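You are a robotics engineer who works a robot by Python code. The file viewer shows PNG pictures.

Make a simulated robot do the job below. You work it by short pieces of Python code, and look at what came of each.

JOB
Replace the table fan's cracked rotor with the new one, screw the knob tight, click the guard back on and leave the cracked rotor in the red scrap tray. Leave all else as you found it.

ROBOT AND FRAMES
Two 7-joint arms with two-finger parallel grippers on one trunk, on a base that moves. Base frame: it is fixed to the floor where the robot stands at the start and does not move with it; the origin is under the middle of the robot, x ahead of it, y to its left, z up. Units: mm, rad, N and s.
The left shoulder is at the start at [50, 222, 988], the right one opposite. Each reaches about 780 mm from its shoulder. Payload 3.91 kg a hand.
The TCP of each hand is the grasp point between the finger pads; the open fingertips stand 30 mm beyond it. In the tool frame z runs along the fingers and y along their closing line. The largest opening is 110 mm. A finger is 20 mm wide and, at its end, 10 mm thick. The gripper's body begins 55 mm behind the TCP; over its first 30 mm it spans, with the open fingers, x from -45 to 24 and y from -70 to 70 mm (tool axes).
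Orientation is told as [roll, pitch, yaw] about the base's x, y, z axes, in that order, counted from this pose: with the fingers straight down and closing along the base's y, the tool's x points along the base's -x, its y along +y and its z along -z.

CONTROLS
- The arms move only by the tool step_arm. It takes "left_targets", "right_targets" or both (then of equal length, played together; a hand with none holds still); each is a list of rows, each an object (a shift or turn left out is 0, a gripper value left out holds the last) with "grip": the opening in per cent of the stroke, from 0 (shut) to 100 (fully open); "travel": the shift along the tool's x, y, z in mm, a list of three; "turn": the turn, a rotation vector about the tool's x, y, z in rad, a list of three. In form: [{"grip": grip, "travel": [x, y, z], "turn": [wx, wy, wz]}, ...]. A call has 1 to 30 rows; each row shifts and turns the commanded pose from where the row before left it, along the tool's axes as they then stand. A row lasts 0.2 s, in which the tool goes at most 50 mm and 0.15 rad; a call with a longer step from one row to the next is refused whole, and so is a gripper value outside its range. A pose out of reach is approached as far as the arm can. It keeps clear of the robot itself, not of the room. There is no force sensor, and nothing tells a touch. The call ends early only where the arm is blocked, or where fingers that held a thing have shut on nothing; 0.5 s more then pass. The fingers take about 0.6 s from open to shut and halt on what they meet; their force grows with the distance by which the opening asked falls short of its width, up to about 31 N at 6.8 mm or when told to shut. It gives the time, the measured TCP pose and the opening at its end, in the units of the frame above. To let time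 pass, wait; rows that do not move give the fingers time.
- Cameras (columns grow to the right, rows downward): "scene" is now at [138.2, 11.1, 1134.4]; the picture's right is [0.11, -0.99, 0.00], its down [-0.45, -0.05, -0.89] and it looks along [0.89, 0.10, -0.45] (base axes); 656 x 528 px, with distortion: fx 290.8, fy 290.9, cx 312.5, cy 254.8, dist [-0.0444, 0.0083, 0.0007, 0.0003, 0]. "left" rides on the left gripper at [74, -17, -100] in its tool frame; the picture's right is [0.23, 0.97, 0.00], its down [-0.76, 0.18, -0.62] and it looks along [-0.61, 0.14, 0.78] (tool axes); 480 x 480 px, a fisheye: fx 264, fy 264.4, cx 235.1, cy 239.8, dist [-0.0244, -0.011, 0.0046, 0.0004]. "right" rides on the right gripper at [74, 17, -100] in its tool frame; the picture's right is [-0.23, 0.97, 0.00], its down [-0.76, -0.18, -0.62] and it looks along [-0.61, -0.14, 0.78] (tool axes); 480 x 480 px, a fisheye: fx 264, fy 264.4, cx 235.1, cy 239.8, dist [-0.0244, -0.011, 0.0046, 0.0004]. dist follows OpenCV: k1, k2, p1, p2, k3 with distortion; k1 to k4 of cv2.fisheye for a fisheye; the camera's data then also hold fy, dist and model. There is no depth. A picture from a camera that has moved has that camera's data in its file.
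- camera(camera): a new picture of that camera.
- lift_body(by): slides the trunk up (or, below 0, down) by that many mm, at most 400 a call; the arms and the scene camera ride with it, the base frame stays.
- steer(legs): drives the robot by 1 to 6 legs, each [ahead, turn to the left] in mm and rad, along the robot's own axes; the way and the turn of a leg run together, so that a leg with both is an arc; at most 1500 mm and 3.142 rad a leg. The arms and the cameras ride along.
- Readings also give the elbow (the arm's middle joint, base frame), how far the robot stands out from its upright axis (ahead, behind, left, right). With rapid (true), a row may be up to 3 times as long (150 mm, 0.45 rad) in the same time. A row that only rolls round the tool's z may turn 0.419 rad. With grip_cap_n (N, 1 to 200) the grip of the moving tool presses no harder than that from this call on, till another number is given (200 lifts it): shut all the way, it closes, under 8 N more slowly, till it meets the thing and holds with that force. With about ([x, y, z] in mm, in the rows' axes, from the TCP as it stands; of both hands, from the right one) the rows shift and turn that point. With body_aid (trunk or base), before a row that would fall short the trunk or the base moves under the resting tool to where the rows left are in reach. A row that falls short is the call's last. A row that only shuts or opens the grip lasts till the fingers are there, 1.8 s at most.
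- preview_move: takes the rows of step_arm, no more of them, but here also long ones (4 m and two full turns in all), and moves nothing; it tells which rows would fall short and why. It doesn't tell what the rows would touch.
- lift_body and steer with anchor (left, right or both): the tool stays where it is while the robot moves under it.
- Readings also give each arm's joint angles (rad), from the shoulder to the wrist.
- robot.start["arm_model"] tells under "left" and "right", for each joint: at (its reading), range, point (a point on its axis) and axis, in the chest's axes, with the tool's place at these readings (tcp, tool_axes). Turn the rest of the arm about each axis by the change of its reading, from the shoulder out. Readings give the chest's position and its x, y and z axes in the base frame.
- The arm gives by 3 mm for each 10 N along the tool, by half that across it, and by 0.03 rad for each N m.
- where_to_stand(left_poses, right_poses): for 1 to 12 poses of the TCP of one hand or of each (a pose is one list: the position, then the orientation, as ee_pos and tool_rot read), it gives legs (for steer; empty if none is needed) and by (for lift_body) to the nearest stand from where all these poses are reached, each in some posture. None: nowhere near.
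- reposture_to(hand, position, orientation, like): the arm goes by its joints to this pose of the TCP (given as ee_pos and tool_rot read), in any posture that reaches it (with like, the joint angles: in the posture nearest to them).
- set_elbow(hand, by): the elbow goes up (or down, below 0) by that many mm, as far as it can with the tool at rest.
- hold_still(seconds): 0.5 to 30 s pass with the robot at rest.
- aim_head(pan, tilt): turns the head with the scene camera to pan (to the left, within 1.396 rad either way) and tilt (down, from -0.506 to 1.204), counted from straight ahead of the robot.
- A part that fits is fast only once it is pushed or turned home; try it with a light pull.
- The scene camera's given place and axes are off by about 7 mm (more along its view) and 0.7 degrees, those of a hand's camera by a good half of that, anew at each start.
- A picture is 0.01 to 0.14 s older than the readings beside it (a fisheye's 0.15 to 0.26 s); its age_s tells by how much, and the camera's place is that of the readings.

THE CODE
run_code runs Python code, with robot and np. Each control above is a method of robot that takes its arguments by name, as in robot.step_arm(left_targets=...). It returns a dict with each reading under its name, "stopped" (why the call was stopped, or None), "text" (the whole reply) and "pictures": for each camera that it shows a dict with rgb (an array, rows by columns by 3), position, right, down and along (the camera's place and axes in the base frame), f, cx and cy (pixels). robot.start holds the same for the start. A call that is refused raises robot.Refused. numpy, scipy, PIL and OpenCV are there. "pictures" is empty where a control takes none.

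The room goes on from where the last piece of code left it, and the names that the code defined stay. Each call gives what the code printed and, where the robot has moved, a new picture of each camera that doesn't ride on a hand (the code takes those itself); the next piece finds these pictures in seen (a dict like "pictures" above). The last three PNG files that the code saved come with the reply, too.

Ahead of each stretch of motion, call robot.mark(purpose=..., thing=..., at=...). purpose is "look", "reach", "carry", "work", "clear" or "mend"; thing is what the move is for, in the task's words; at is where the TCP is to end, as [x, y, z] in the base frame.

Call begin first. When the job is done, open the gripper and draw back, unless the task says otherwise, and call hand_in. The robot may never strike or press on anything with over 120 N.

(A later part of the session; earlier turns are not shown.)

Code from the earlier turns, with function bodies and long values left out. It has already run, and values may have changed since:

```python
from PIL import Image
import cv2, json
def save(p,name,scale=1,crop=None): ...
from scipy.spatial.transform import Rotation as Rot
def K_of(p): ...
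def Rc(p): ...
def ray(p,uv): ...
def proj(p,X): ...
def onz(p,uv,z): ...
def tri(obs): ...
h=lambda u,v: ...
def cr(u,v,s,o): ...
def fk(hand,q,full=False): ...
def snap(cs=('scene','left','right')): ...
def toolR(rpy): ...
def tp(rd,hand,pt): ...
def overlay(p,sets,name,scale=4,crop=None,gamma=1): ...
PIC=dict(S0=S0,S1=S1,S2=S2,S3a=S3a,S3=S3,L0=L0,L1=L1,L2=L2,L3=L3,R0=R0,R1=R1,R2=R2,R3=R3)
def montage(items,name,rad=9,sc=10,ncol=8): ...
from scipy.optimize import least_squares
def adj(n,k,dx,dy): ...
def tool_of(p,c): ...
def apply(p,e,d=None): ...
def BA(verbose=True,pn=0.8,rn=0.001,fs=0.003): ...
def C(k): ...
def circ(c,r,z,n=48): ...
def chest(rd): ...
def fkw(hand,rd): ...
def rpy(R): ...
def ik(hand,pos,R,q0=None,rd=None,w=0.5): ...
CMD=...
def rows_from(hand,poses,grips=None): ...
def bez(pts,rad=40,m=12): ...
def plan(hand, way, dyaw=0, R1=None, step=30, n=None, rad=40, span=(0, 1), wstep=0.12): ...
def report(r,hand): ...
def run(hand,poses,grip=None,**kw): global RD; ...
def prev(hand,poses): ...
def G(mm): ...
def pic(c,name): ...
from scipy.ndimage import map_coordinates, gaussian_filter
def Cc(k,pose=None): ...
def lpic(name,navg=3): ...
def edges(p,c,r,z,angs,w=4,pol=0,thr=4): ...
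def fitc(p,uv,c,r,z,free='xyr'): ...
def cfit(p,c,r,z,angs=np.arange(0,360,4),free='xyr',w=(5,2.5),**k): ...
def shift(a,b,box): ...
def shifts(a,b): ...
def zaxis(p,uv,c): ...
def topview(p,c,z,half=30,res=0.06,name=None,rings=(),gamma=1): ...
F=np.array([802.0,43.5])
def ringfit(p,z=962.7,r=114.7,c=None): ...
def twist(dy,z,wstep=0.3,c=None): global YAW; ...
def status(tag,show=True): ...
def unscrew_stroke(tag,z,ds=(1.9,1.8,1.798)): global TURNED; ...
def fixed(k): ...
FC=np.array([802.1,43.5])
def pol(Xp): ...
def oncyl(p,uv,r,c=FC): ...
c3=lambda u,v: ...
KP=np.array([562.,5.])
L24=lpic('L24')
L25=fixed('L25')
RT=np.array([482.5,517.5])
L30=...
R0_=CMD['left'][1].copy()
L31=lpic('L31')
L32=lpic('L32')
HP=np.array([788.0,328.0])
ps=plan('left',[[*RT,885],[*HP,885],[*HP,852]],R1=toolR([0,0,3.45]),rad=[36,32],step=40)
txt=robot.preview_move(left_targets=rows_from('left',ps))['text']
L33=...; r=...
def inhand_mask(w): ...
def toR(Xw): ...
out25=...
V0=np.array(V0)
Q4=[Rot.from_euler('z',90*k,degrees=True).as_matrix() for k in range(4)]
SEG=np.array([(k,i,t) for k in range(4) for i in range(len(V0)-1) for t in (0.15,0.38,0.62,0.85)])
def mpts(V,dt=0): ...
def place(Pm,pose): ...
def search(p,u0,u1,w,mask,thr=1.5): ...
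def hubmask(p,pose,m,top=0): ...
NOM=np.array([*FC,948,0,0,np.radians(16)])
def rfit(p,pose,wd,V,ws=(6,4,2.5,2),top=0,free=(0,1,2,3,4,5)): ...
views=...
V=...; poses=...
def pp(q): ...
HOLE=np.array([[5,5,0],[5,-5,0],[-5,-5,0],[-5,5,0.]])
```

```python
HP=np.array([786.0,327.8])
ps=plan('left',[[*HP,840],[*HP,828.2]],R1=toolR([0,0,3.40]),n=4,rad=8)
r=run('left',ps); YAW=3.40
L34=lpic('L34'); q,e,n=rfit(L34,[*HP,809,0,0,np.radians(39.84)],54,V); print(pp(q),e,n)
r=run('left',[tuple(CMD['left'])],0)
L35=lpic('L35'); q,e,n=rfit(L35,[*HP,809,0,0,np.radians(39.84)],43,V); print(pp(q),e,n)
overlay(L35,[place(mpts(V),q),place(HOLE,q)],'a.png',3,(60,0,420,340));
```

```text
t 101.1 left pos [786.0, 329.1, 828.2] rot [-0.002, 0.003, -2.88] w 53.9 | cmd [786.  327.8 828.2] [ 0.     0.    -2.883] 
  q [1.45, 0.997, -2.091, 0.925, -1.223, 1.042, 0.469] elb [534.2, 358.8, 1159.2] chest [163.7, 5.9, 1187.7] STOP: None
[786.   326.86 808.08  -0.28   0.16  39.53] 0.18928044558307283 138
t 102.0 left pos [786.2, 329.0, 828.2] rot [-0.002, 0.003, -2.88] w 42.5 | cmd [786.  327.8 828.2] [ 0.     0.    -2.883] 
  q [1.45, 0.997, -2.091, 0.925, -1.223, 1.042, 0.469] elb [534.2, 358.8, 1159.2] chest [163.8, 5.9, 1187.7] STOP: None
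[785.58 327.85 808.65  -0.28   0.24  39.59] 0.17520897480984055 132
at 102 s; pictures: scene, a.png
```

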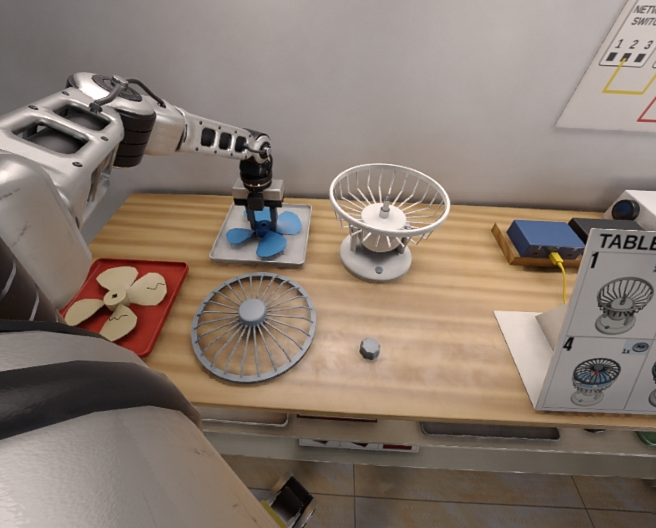

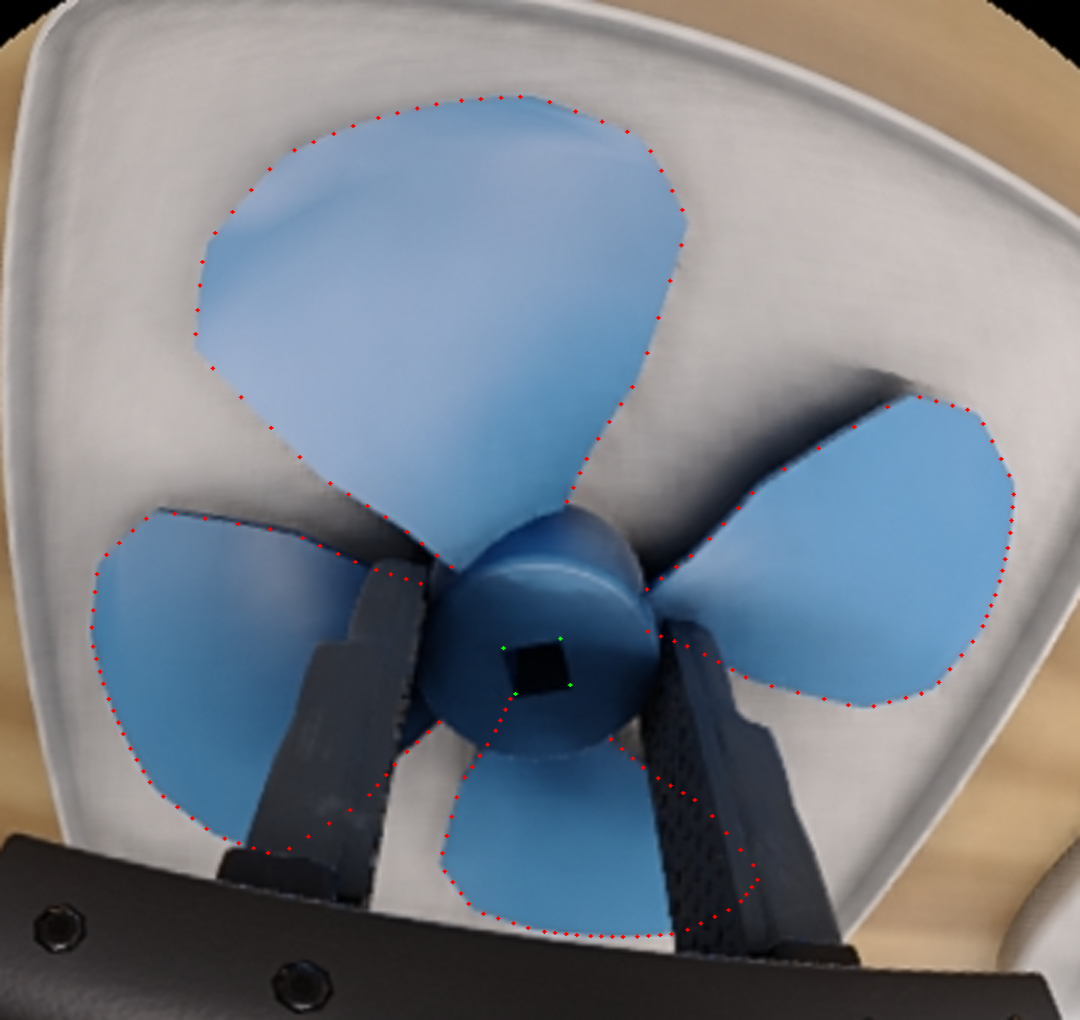

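```python
FR=np.array([802.5,43.4])
robot.mark(purpose='carry',thing='new rotor',at=[*FR,967.5])
ps=plan('left',[[*HP,1042],[*FR,1040],[*FR,1012]],R1=toolR([0,0,2.988]),rad=[85,27],step=36,span=(0.12,0.85))
ps.append(ps[-1])
print([(round(np.linalg.norm(p[:2]-F)),round(p[2]-44)) for p,_ in ps])
txt=robot.preview_move(left_targets=rows_from('left',ps))['text'];print(txt)
def rstat(tag):
    o=status(tag,False); p=Cc('L'+tag); t=CMD['left'][0]
    q,e,n=rfit(p,[t[0]-.4,t[1],t[2]-19.5,0,0,YAW-np.pi+np.radians(24.8)],43,V)
    print('rotor',pp(q),e,n,'rel to ring',(q[:3]-[o[0],o[1],o[3]-14.7]).round(2))
    overlay(p,[place(mpts(V),q),circ(o,114.7,o[3],90)],'a.png',3,(60,0,420,340)); save(C('S'+tag),'b.png',7,(315,110,475,290))
    return o,q
if 'every row is in reach' in txt:
    r=run('left',ps); YAW=2.988
    o,q=rstat('36')
```

```text
[(285, 789), (285, 805), (285, 831), (285, 866), (285, 902), (283, 937), (269, 970), (241, 991), (206, 997), (171, 997), (135, 997), (99, 997), (64, 996), (29, 996), (5, 988), (0, 973), (1, 968), (1, 968)]
every row is in reach
t 105.8 left pos [802.6, 44.7, 1012.2] rot [0.004, 0.001, 2.992] w 42.5 | cmd [ 802.5   43.4 1012. ] [0.    0.    2.988] 
  q [1.773, 0.518, -1.955, 0.977, -1.264, 1.438, 0.611] elb [580.7, 225.9, 1234.5] chest [164.7, 4.8, 1186.5] STOP: None
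36 yaw 2.99 ring [802.42   44.594 114.7   961.756   0.133 162.   ] actual z 1012.94 lag -0.94
{'button': array([-0.04, -0.22]), 'base': array([ 0.03, -0.16]), 'rim': array([-0.59,  0.58]), 'card': array([ 0.01, -0.02]), 'tray': array([ 0.08, -0.17])}
rotor [802.16  43.54 992.61  -0.05   0.24  15.91] 0.18946916736733804 132 rel to ring [-0.26 -1.05 45.55]
at 106 s; pictures: scene, a.png, b.png
```

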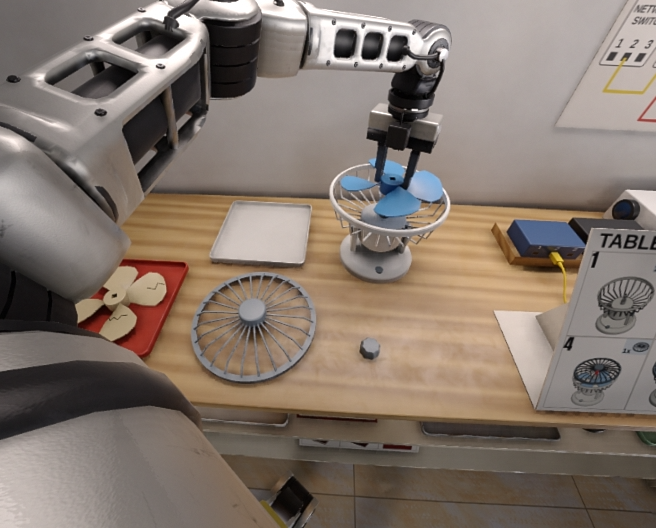

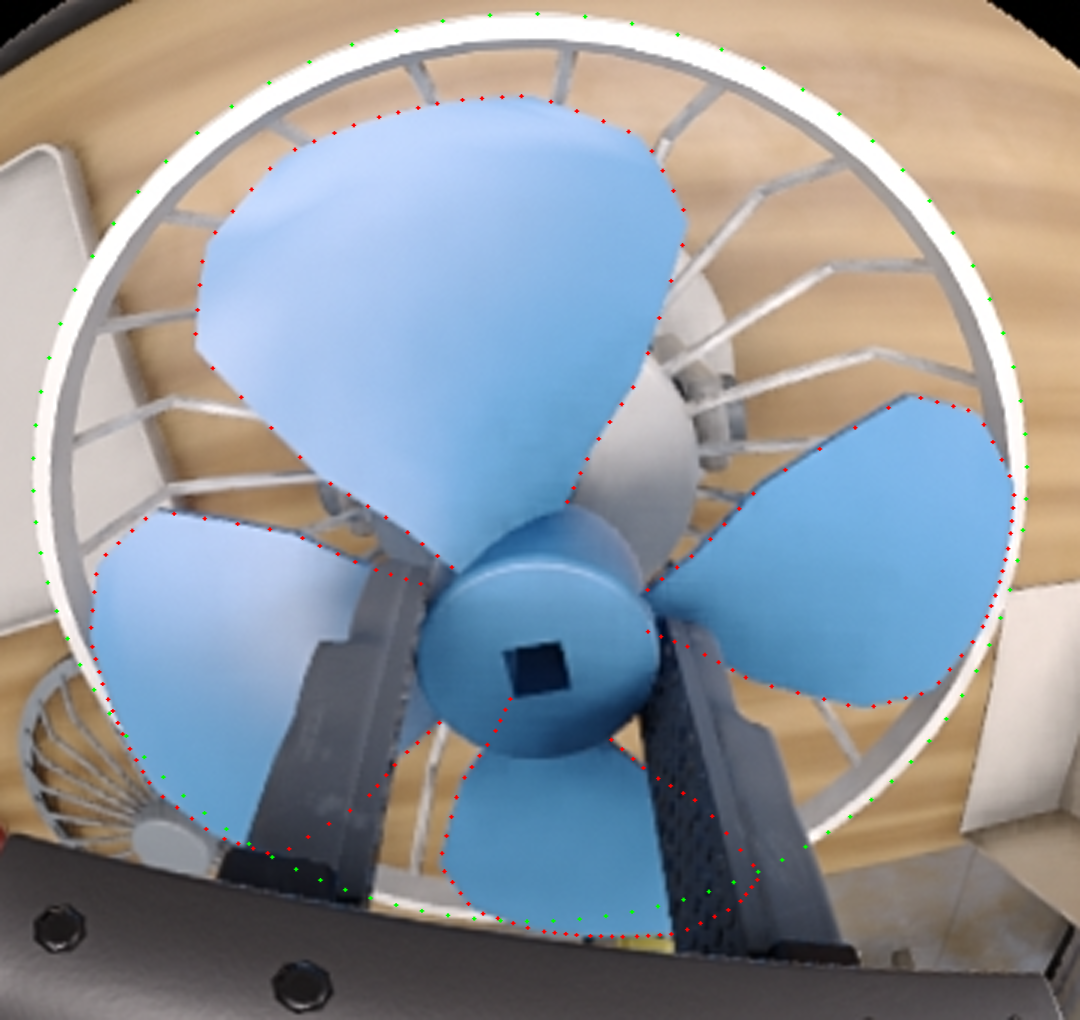

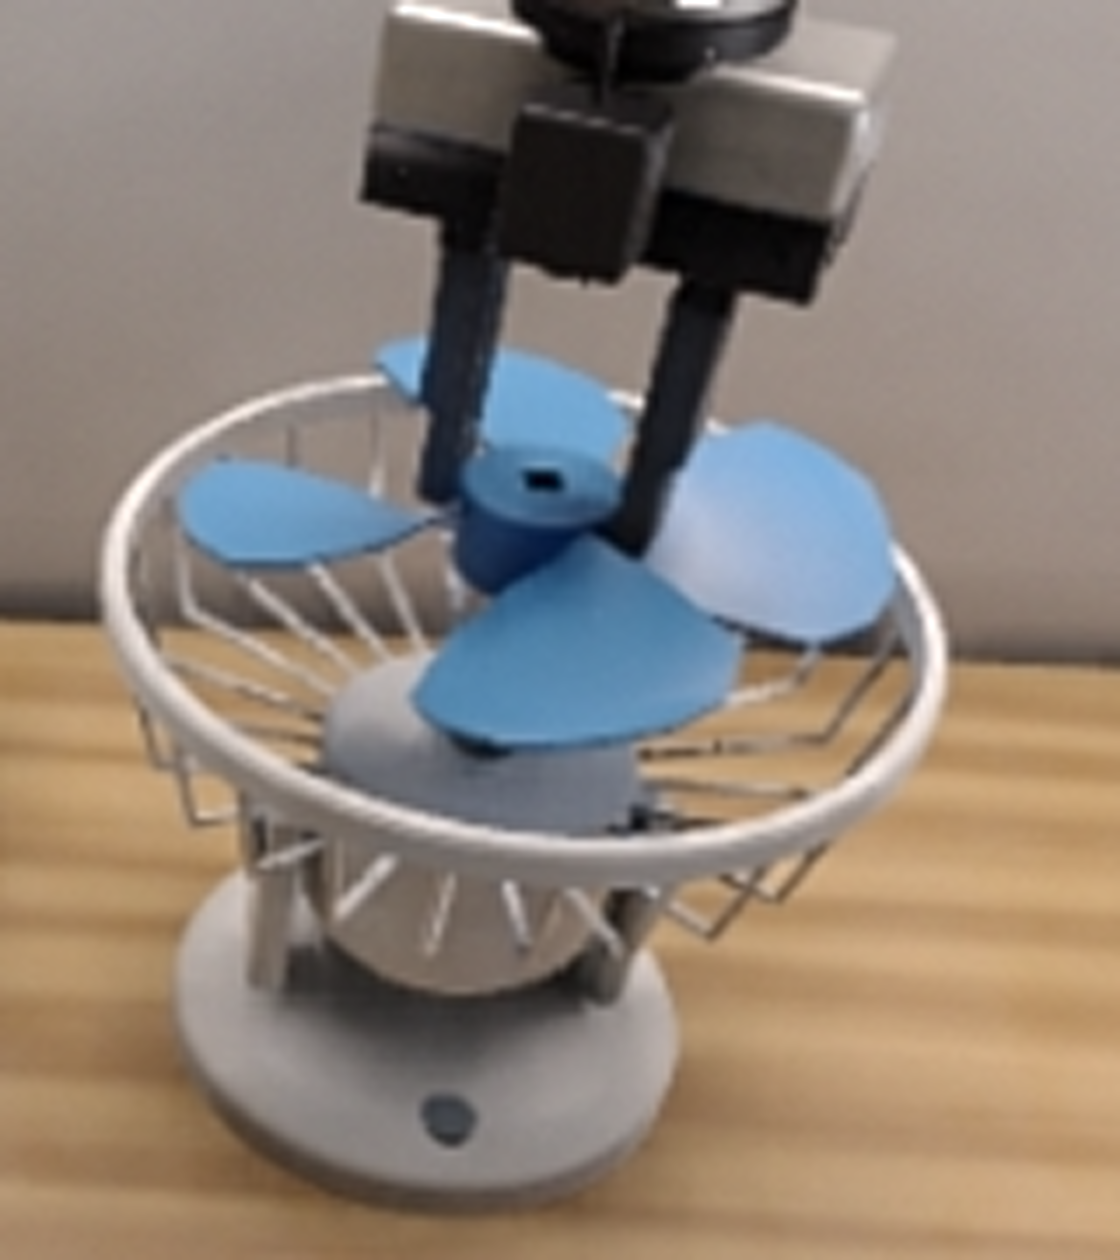

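```python
FR=np.array([802.5,44.1]); R0_=CMD['left'][1].copy()
r=run('left',[(np.array([*FR,z]),R0_) for z in (1009,1005,1001,997,994,994)])
o,q=rstat('37')
```

```text
t 107.1 left pos [802.7, 44.9, 995.5] rot [0.002, 0.001, 2.992] w 42.5 | cmd [802.5  44.1 994. ] [0.    0.    2.988] 
  q [1.744, 0.522, -1.96, 0.983, -1.274, 1.405, 0.613] elb [581.1, 228.5, 1225.6] chest [164.8, 4.9, 1186.5] STOP: None
37 yaw 2.99 ring [802.314  43.702 114.7   960.884   0.135 143.   ] actual z 995.82 lag -1.82
{'button': array([ 0.06, -0.08]), 'base': array([ 0.06, -0.12]), 'rim': array([-0.5,  0.5]), 'card': array([0.06, 0.03]), 'tray': array([ 0.06, -0.17])}
rotor [802.15  44.25 974.64  -0.11   0.3   15.92] 0.10988540695937735 132 rel to ring [-0.16  0.55 28.46]
at 107 s; pictures: scene, a.png, b.png
```

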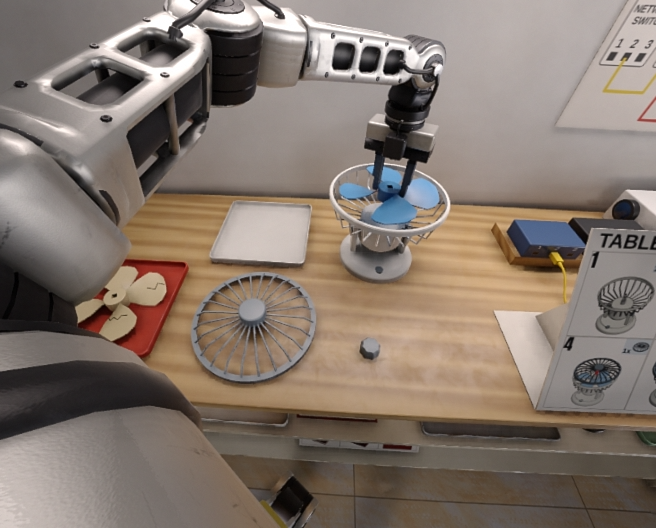

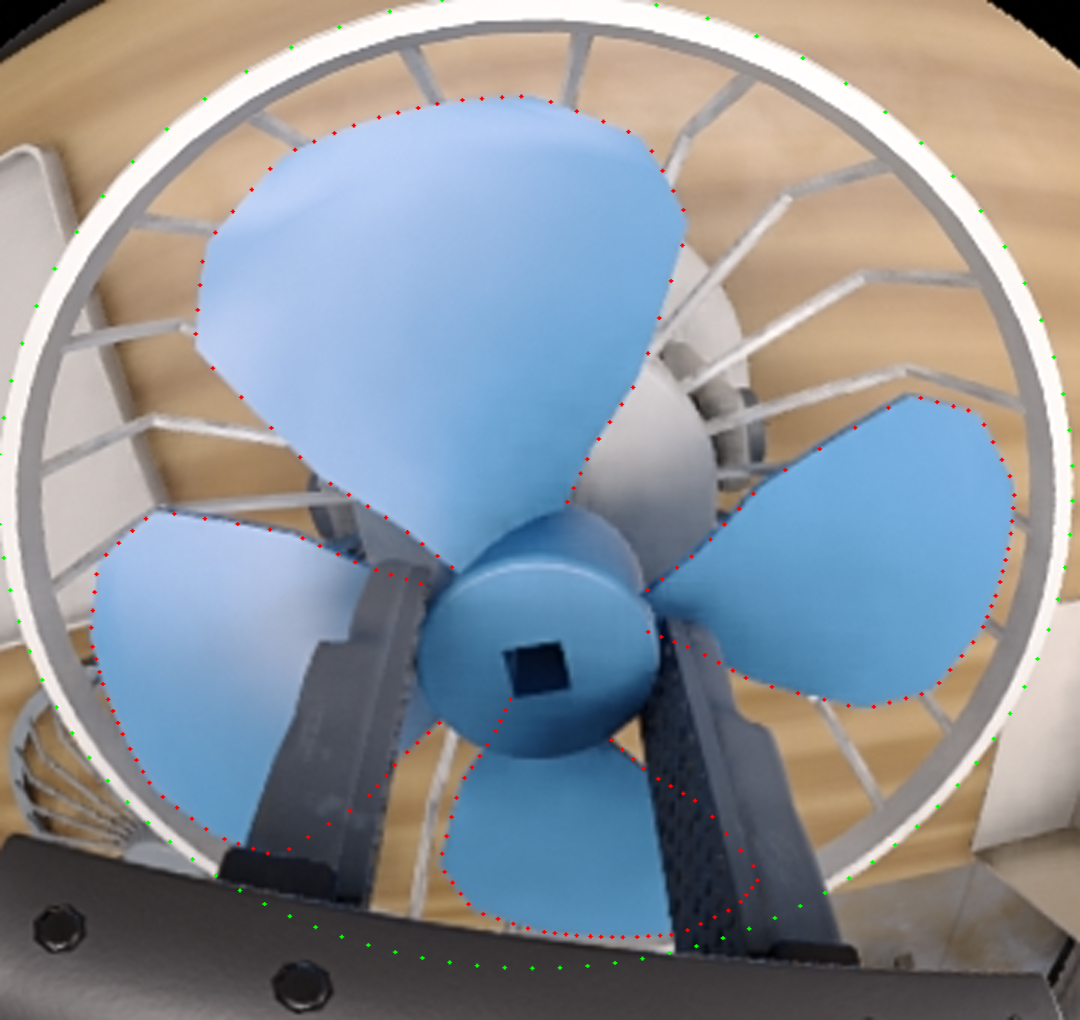

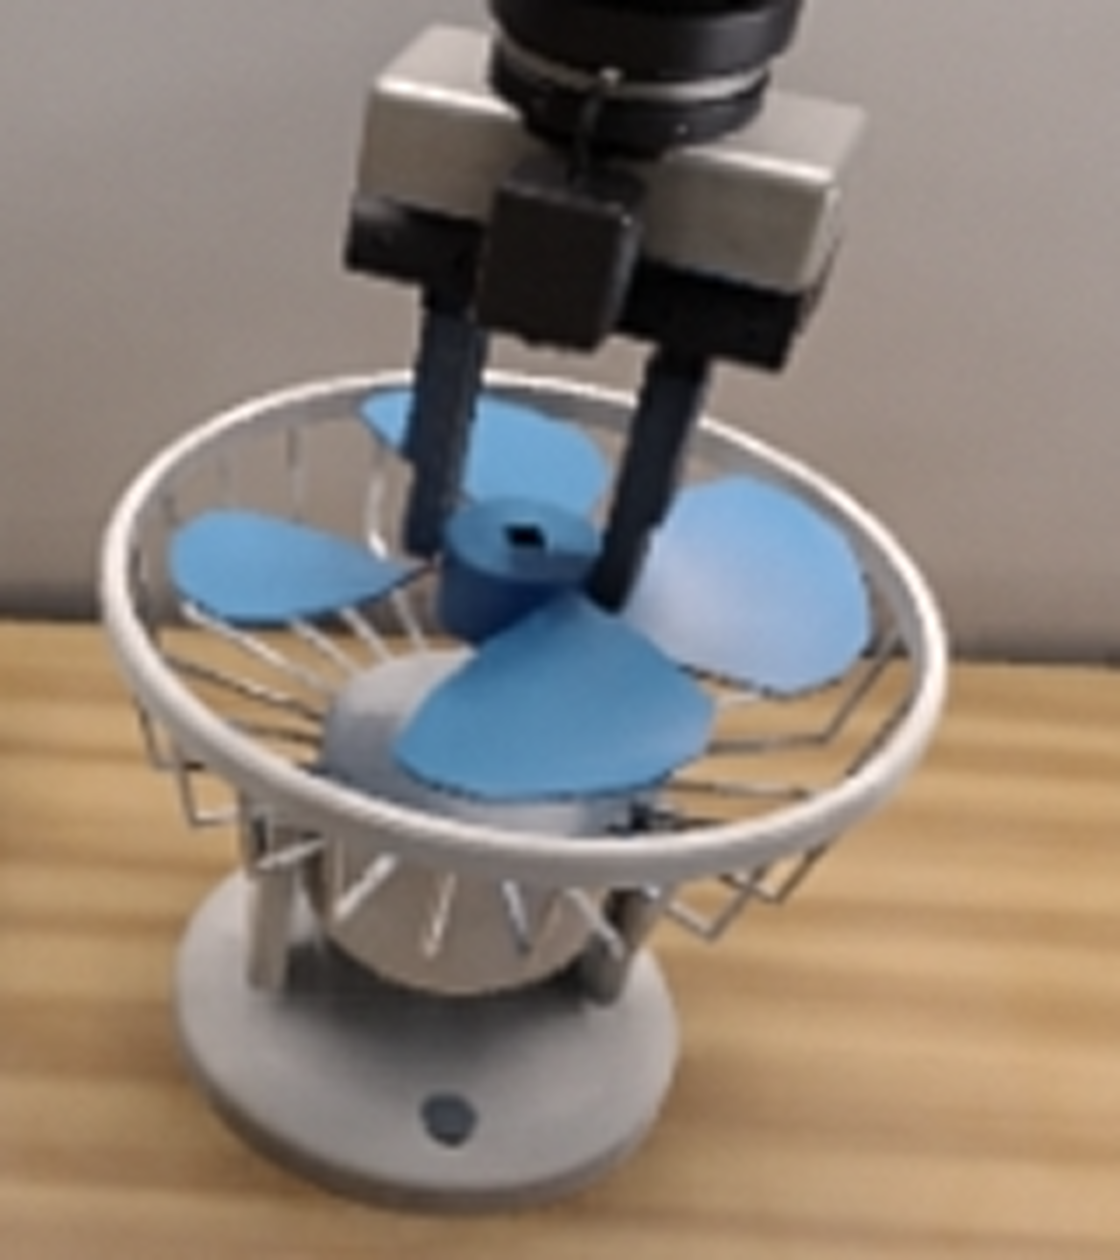

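```python
FR=np.array([802.55,43.55])
r=run('left',[(np.array([*FR,z]),R0_) for z in (992,989.5,987,984.5,982.5,982.5)])
o,q=rstat('38')
```

```text
t 108.4 left pos [801.8, 44.1, 982.9] rot [0.004, 0.001, 2.992] w 42.5 | cmd [802.6  43.6 982.5] [0.    0.    2.988] 
  q [1.721, 0.52, -1.962, 0.979, -1.281, 1.384, 0.613] elb [579.2, 229.1, 1220.6] chest [164.8, 4.8, 1186.5] STOP: None
38 yaw 2.99 ring [802.314  43.523 114.7   960.906   0.152 130.   ] actual z 984.29 lag -1.79
{'button': array([ 0.04, -0.05]), 'base': array([ 0.02, -0.08]), 'rim': array([-0.42,  0.39]), 'card': array([ 0.01, -0.  ]), 'tray': array([-0.06, -0.17])}
rotor [802.21  43.74 963.1   -0.14   0.34  15.93] 0.19516682817855396 132 rel to ring [-0.1   0.22 16.89]
at 108 s; pictures: scene, a.png, b.png
```

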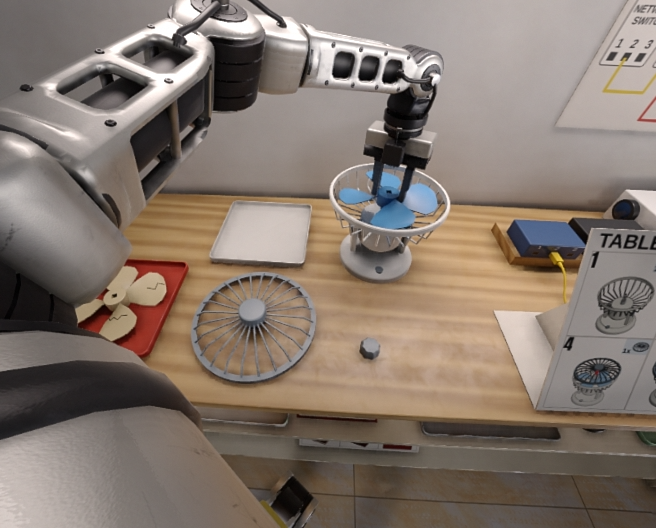

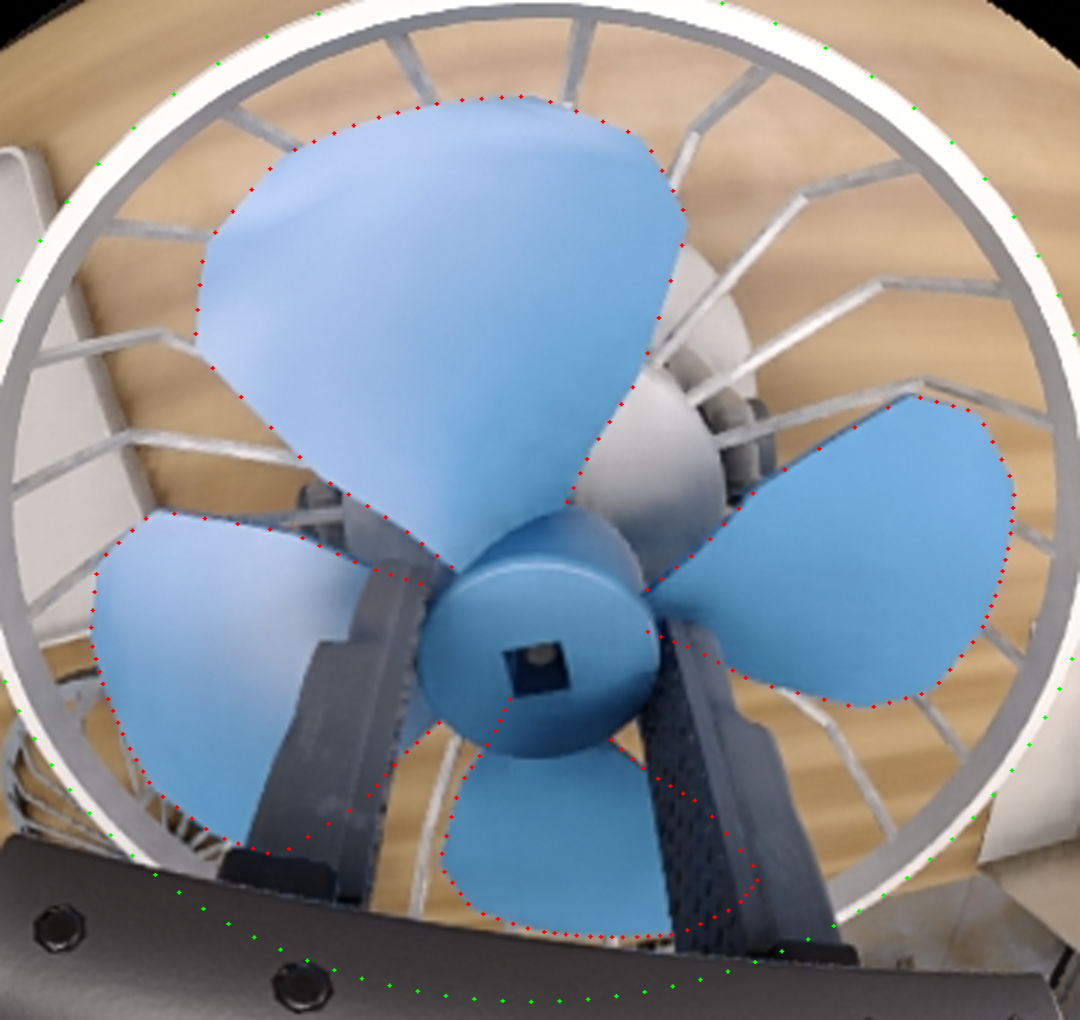

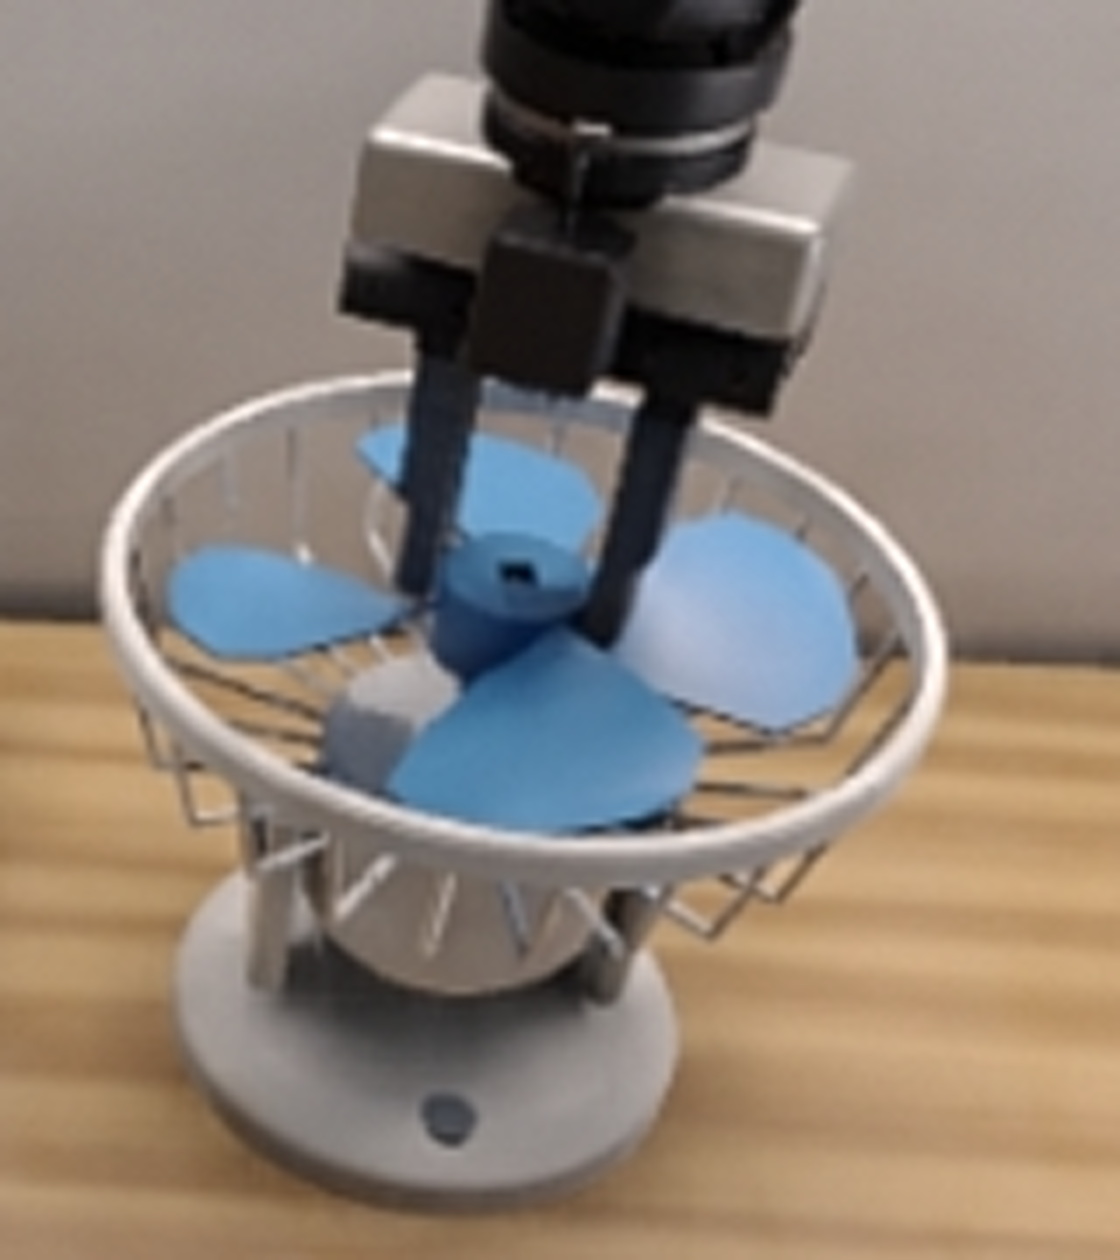

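```python
robot.mark(purpose='work',thing='new rotor',at=[*FR,967])
r=run('left',[(np.array([*FR,z]),R0_) for z in (979,975,971,968,965.5,963.5,963.5)])
o,q=rstat('39')
for k,wd in [('L28',43),('L26',53),('L25',53)]:
    p=Cc(k);o_=ringfit(p);q_,e,n=rfit(p,[o_[0],o_[1],o_[3]-14.7,0,0,np.radians(17)],wd,V);print(k,pp(q_),(q_[:3]-[o_[0],o_[1],o_[3]-14.7]).round(2))
Image.fromarray(np.hstack([cv2.resize(PIC[k]['rgb'][180:260,200:280],None,fx=7,fy=7,interpolation=cv2.INTER_CUBIC) for k in ('L28','L39')])).save('c.png')
```

```text
t 109.9 left pos [802.6, 45.2, 967.4] rot [0.002, 0.003, 2.992] w 42.5 | cmd [802.6  43.6 963.5] [0.    0.    2.988] 
  q [1.691, 0.515, -1.963, 0.97, -1.292, 1.356, 0.611] elb [584.4, 226.8, 1211.7] chest [164.2, 5.5, 1188.0] STOP: None
39 yaw 2.99 ring [801.965  43.482 114.7   958.723   0.151 111.   ] actual z 967.48 lag -3.98
{'button': array([0.07, 0.04]), 'base': array([0.  , 0.08]), 'rim': array([-0.17,  0.45]), 'card': array([-0.31, -0.13]), 'tray': array([ 0.17, -0.16])}
rotor [802.24  43.75 944.07  -0.12   0.34  15.95] 0.15297746081277191 132 rel to ring [0.27 0.27 0.04]
L28 [802.23  43.64 946.61  -0.02   0.31  17.88] [0.26 0.07 0.01]
L26 [802.22  43.79 944.19  -0.22   0.36  16.06] [ 0.06  0.12 -0.03]
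L25 [802.13  43.55 946.26  -0.22   0.15  16.09] [-0.2   0.04 -0.08]
at 110 s; pictures: scene, a.png, b.png, c.png
```

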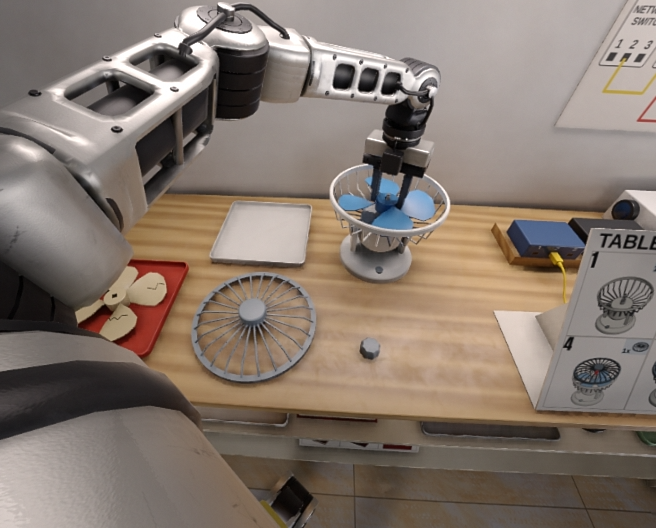

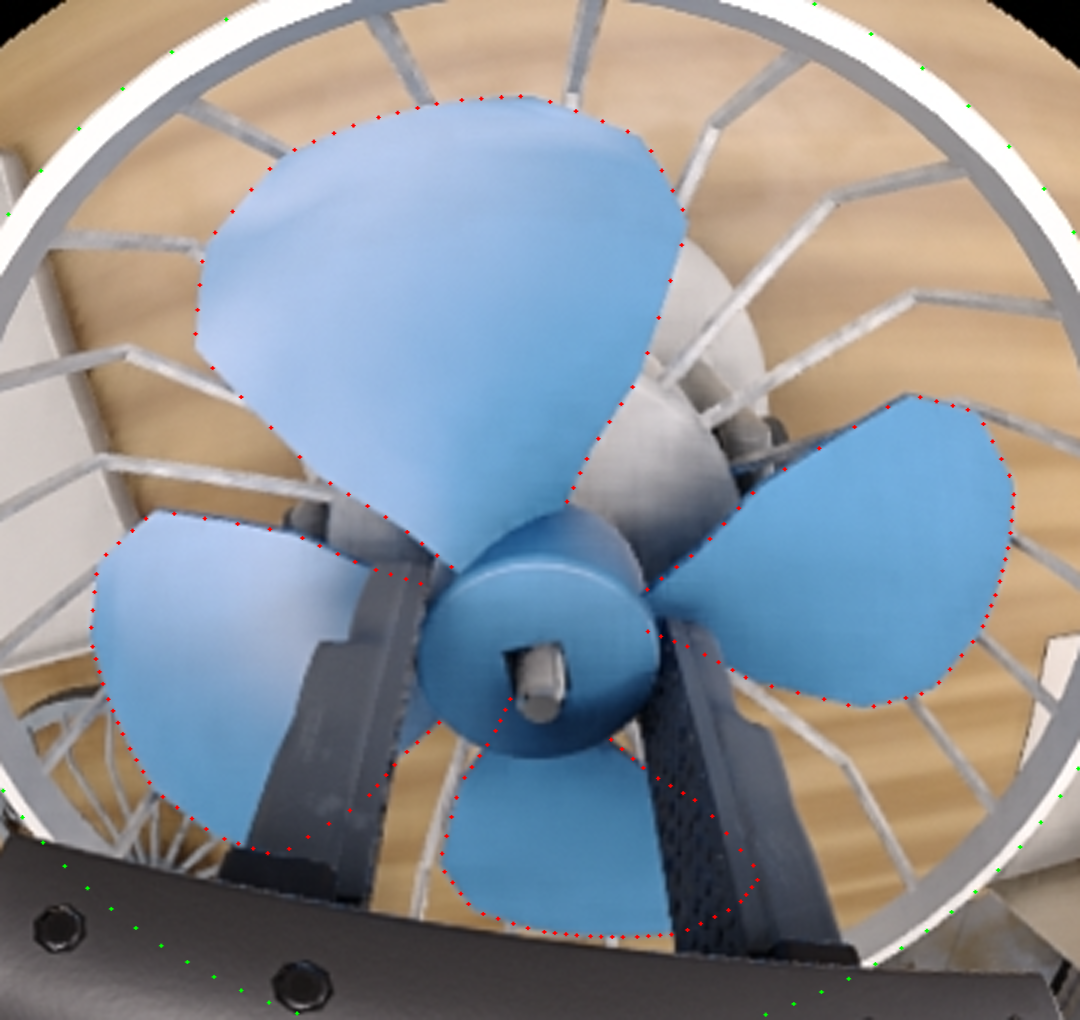

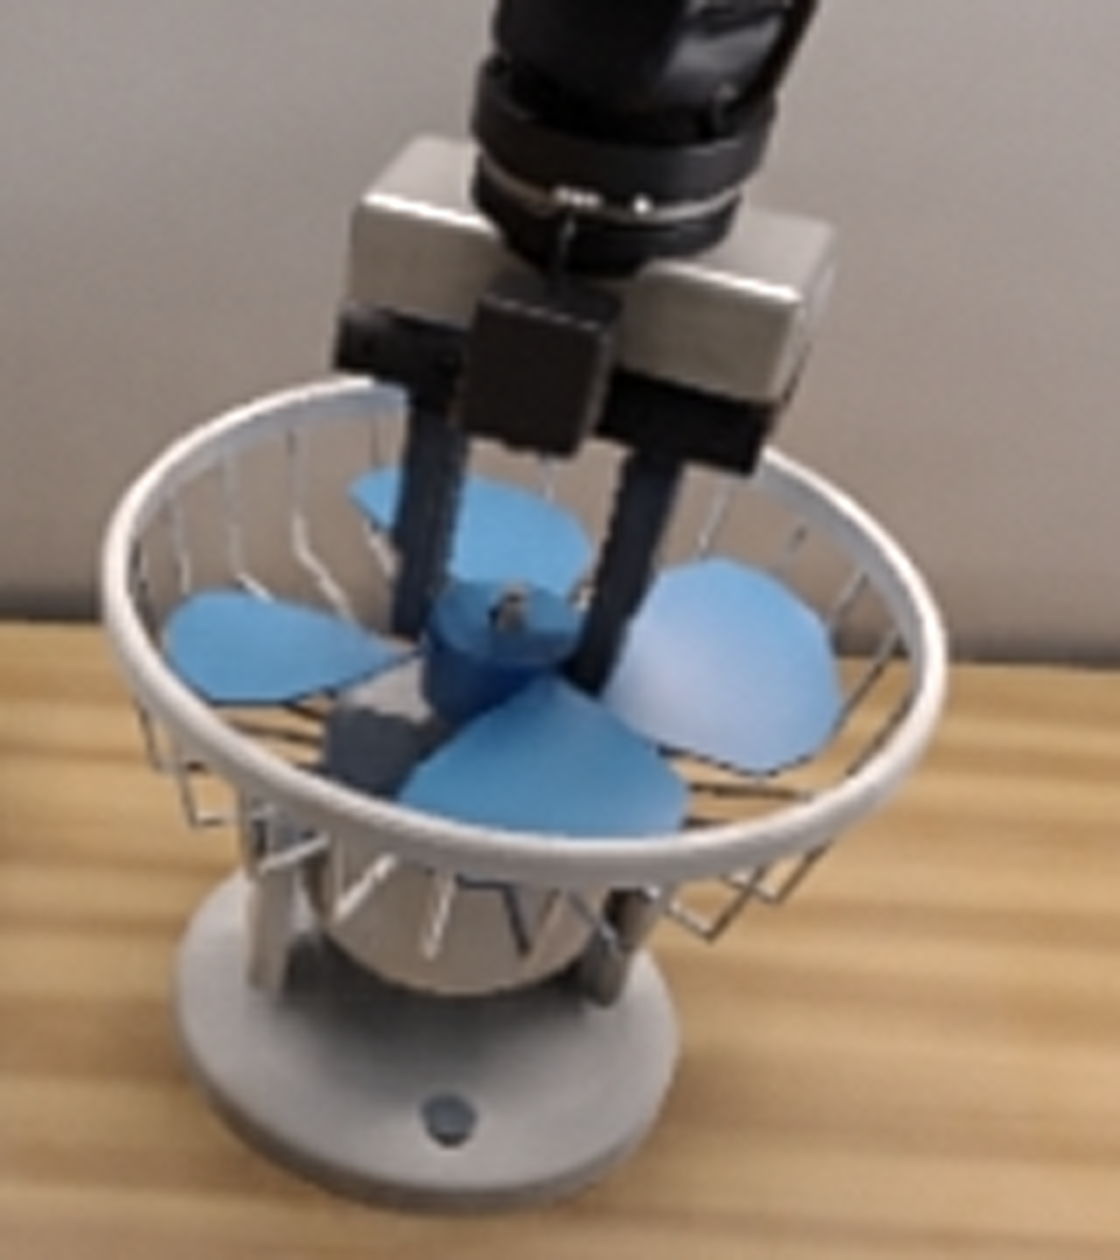

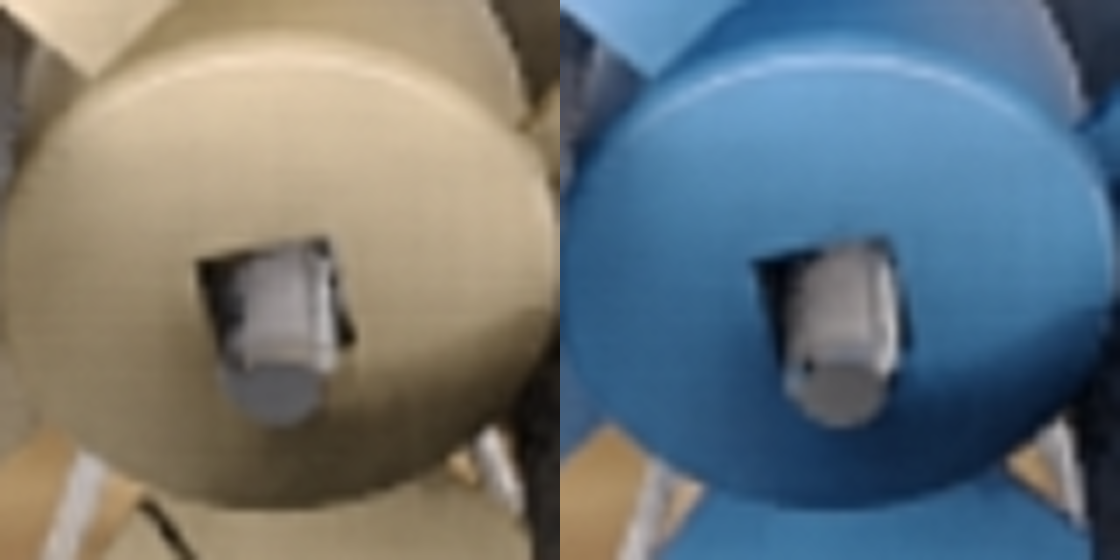

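```python
robot.mark(purpose='clear',thing='new rotor',at=[*FR,1015])
r=run('left',[(np.array([*FR,967.5]),R0_),(np.array([*FR,967.5]),R0_)],[None,G(51)])
robot.mark(purpose='reach',thing='knob',at=[*KP,813.3])
ps=plan('left',[[*FR,1020],[*KP,1020],[*KP,813.3]],R1=toolR([0,0,3.25+np.pi/4]),rad=[22,100],step=38,span=(0.15,0.8))
ps.append(ps[-1])
print([ (round(np.linalg.norm(p[:2]-F)),round(p[2]-30)) for p,_ in ps])
r=run('left',ps); YAW=3.25+np.pi/4
L40=lpic('L40');S40=pic('scene','S40')
print(fkw('left',r)[0],cfit(L40,KP,14,803,np.arange(0,360,3),w=(4,3,3),thr=2),cfit(L24,KP,14,802.4,np.arange(0,360,3),w=(4,3,3),thr=2))
Image.fromarray(np.hstack([topview(L24,KP,802.4,30,.1,rings=(14,17)),topview(L40,KP,803,30,.1,rings=(14,17))])).save('c.png')
save(L40,'a.png',3,(60,0,420,340)); save(S40,'b.png',5,(290,150,470,410))
```

```text
t 110.6 left pos [802.5, 45.4, 968.6] rot [0.0, 0.002, 2.985] w 50.8 | cmd [802.6  43.6 967.5] [0.    0.    2.988] 
  q [1.693, 0.517, -1.963, 0.974, -1.292, 1.36, 0.607] elb [584.4, 223.7, 1218.0] chest [165.3, 6.2, 1188.1] STOP: None
[(1, 942), (1, 957), (3, 981), (33, 990), (66, 990), (100, 990), (133, 990), (167, 988), (199, 979), (224, 957), (239, 927), (243, 894), (243, 861), (243, 828), (243, 803), (243, 788), (243, 783), (243, 783)]
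t 114.5 left pos [562.5, 6.4, 815.4] rot [-0.001, 0.003, -2.243] w 50.8 | cmd [562.    5.  813.3] [ 0.     0.    -2.248] 
  q [1.524, 0.574, -2.162, 1.869, -1.822, 1.002, 2.634] elb [584.3, 244.8, 1164.0] chest [165.3, 5.5, 1186.6] STOP: None
[562.949   5.508 813.429] [561.676   5.927  13.774 803.      0.379 106.   ] [562.444   5.387  13.698 802.4     0.442 113.   ]
at 115 s; pictures: scene, c.png, a.png, b.png
```

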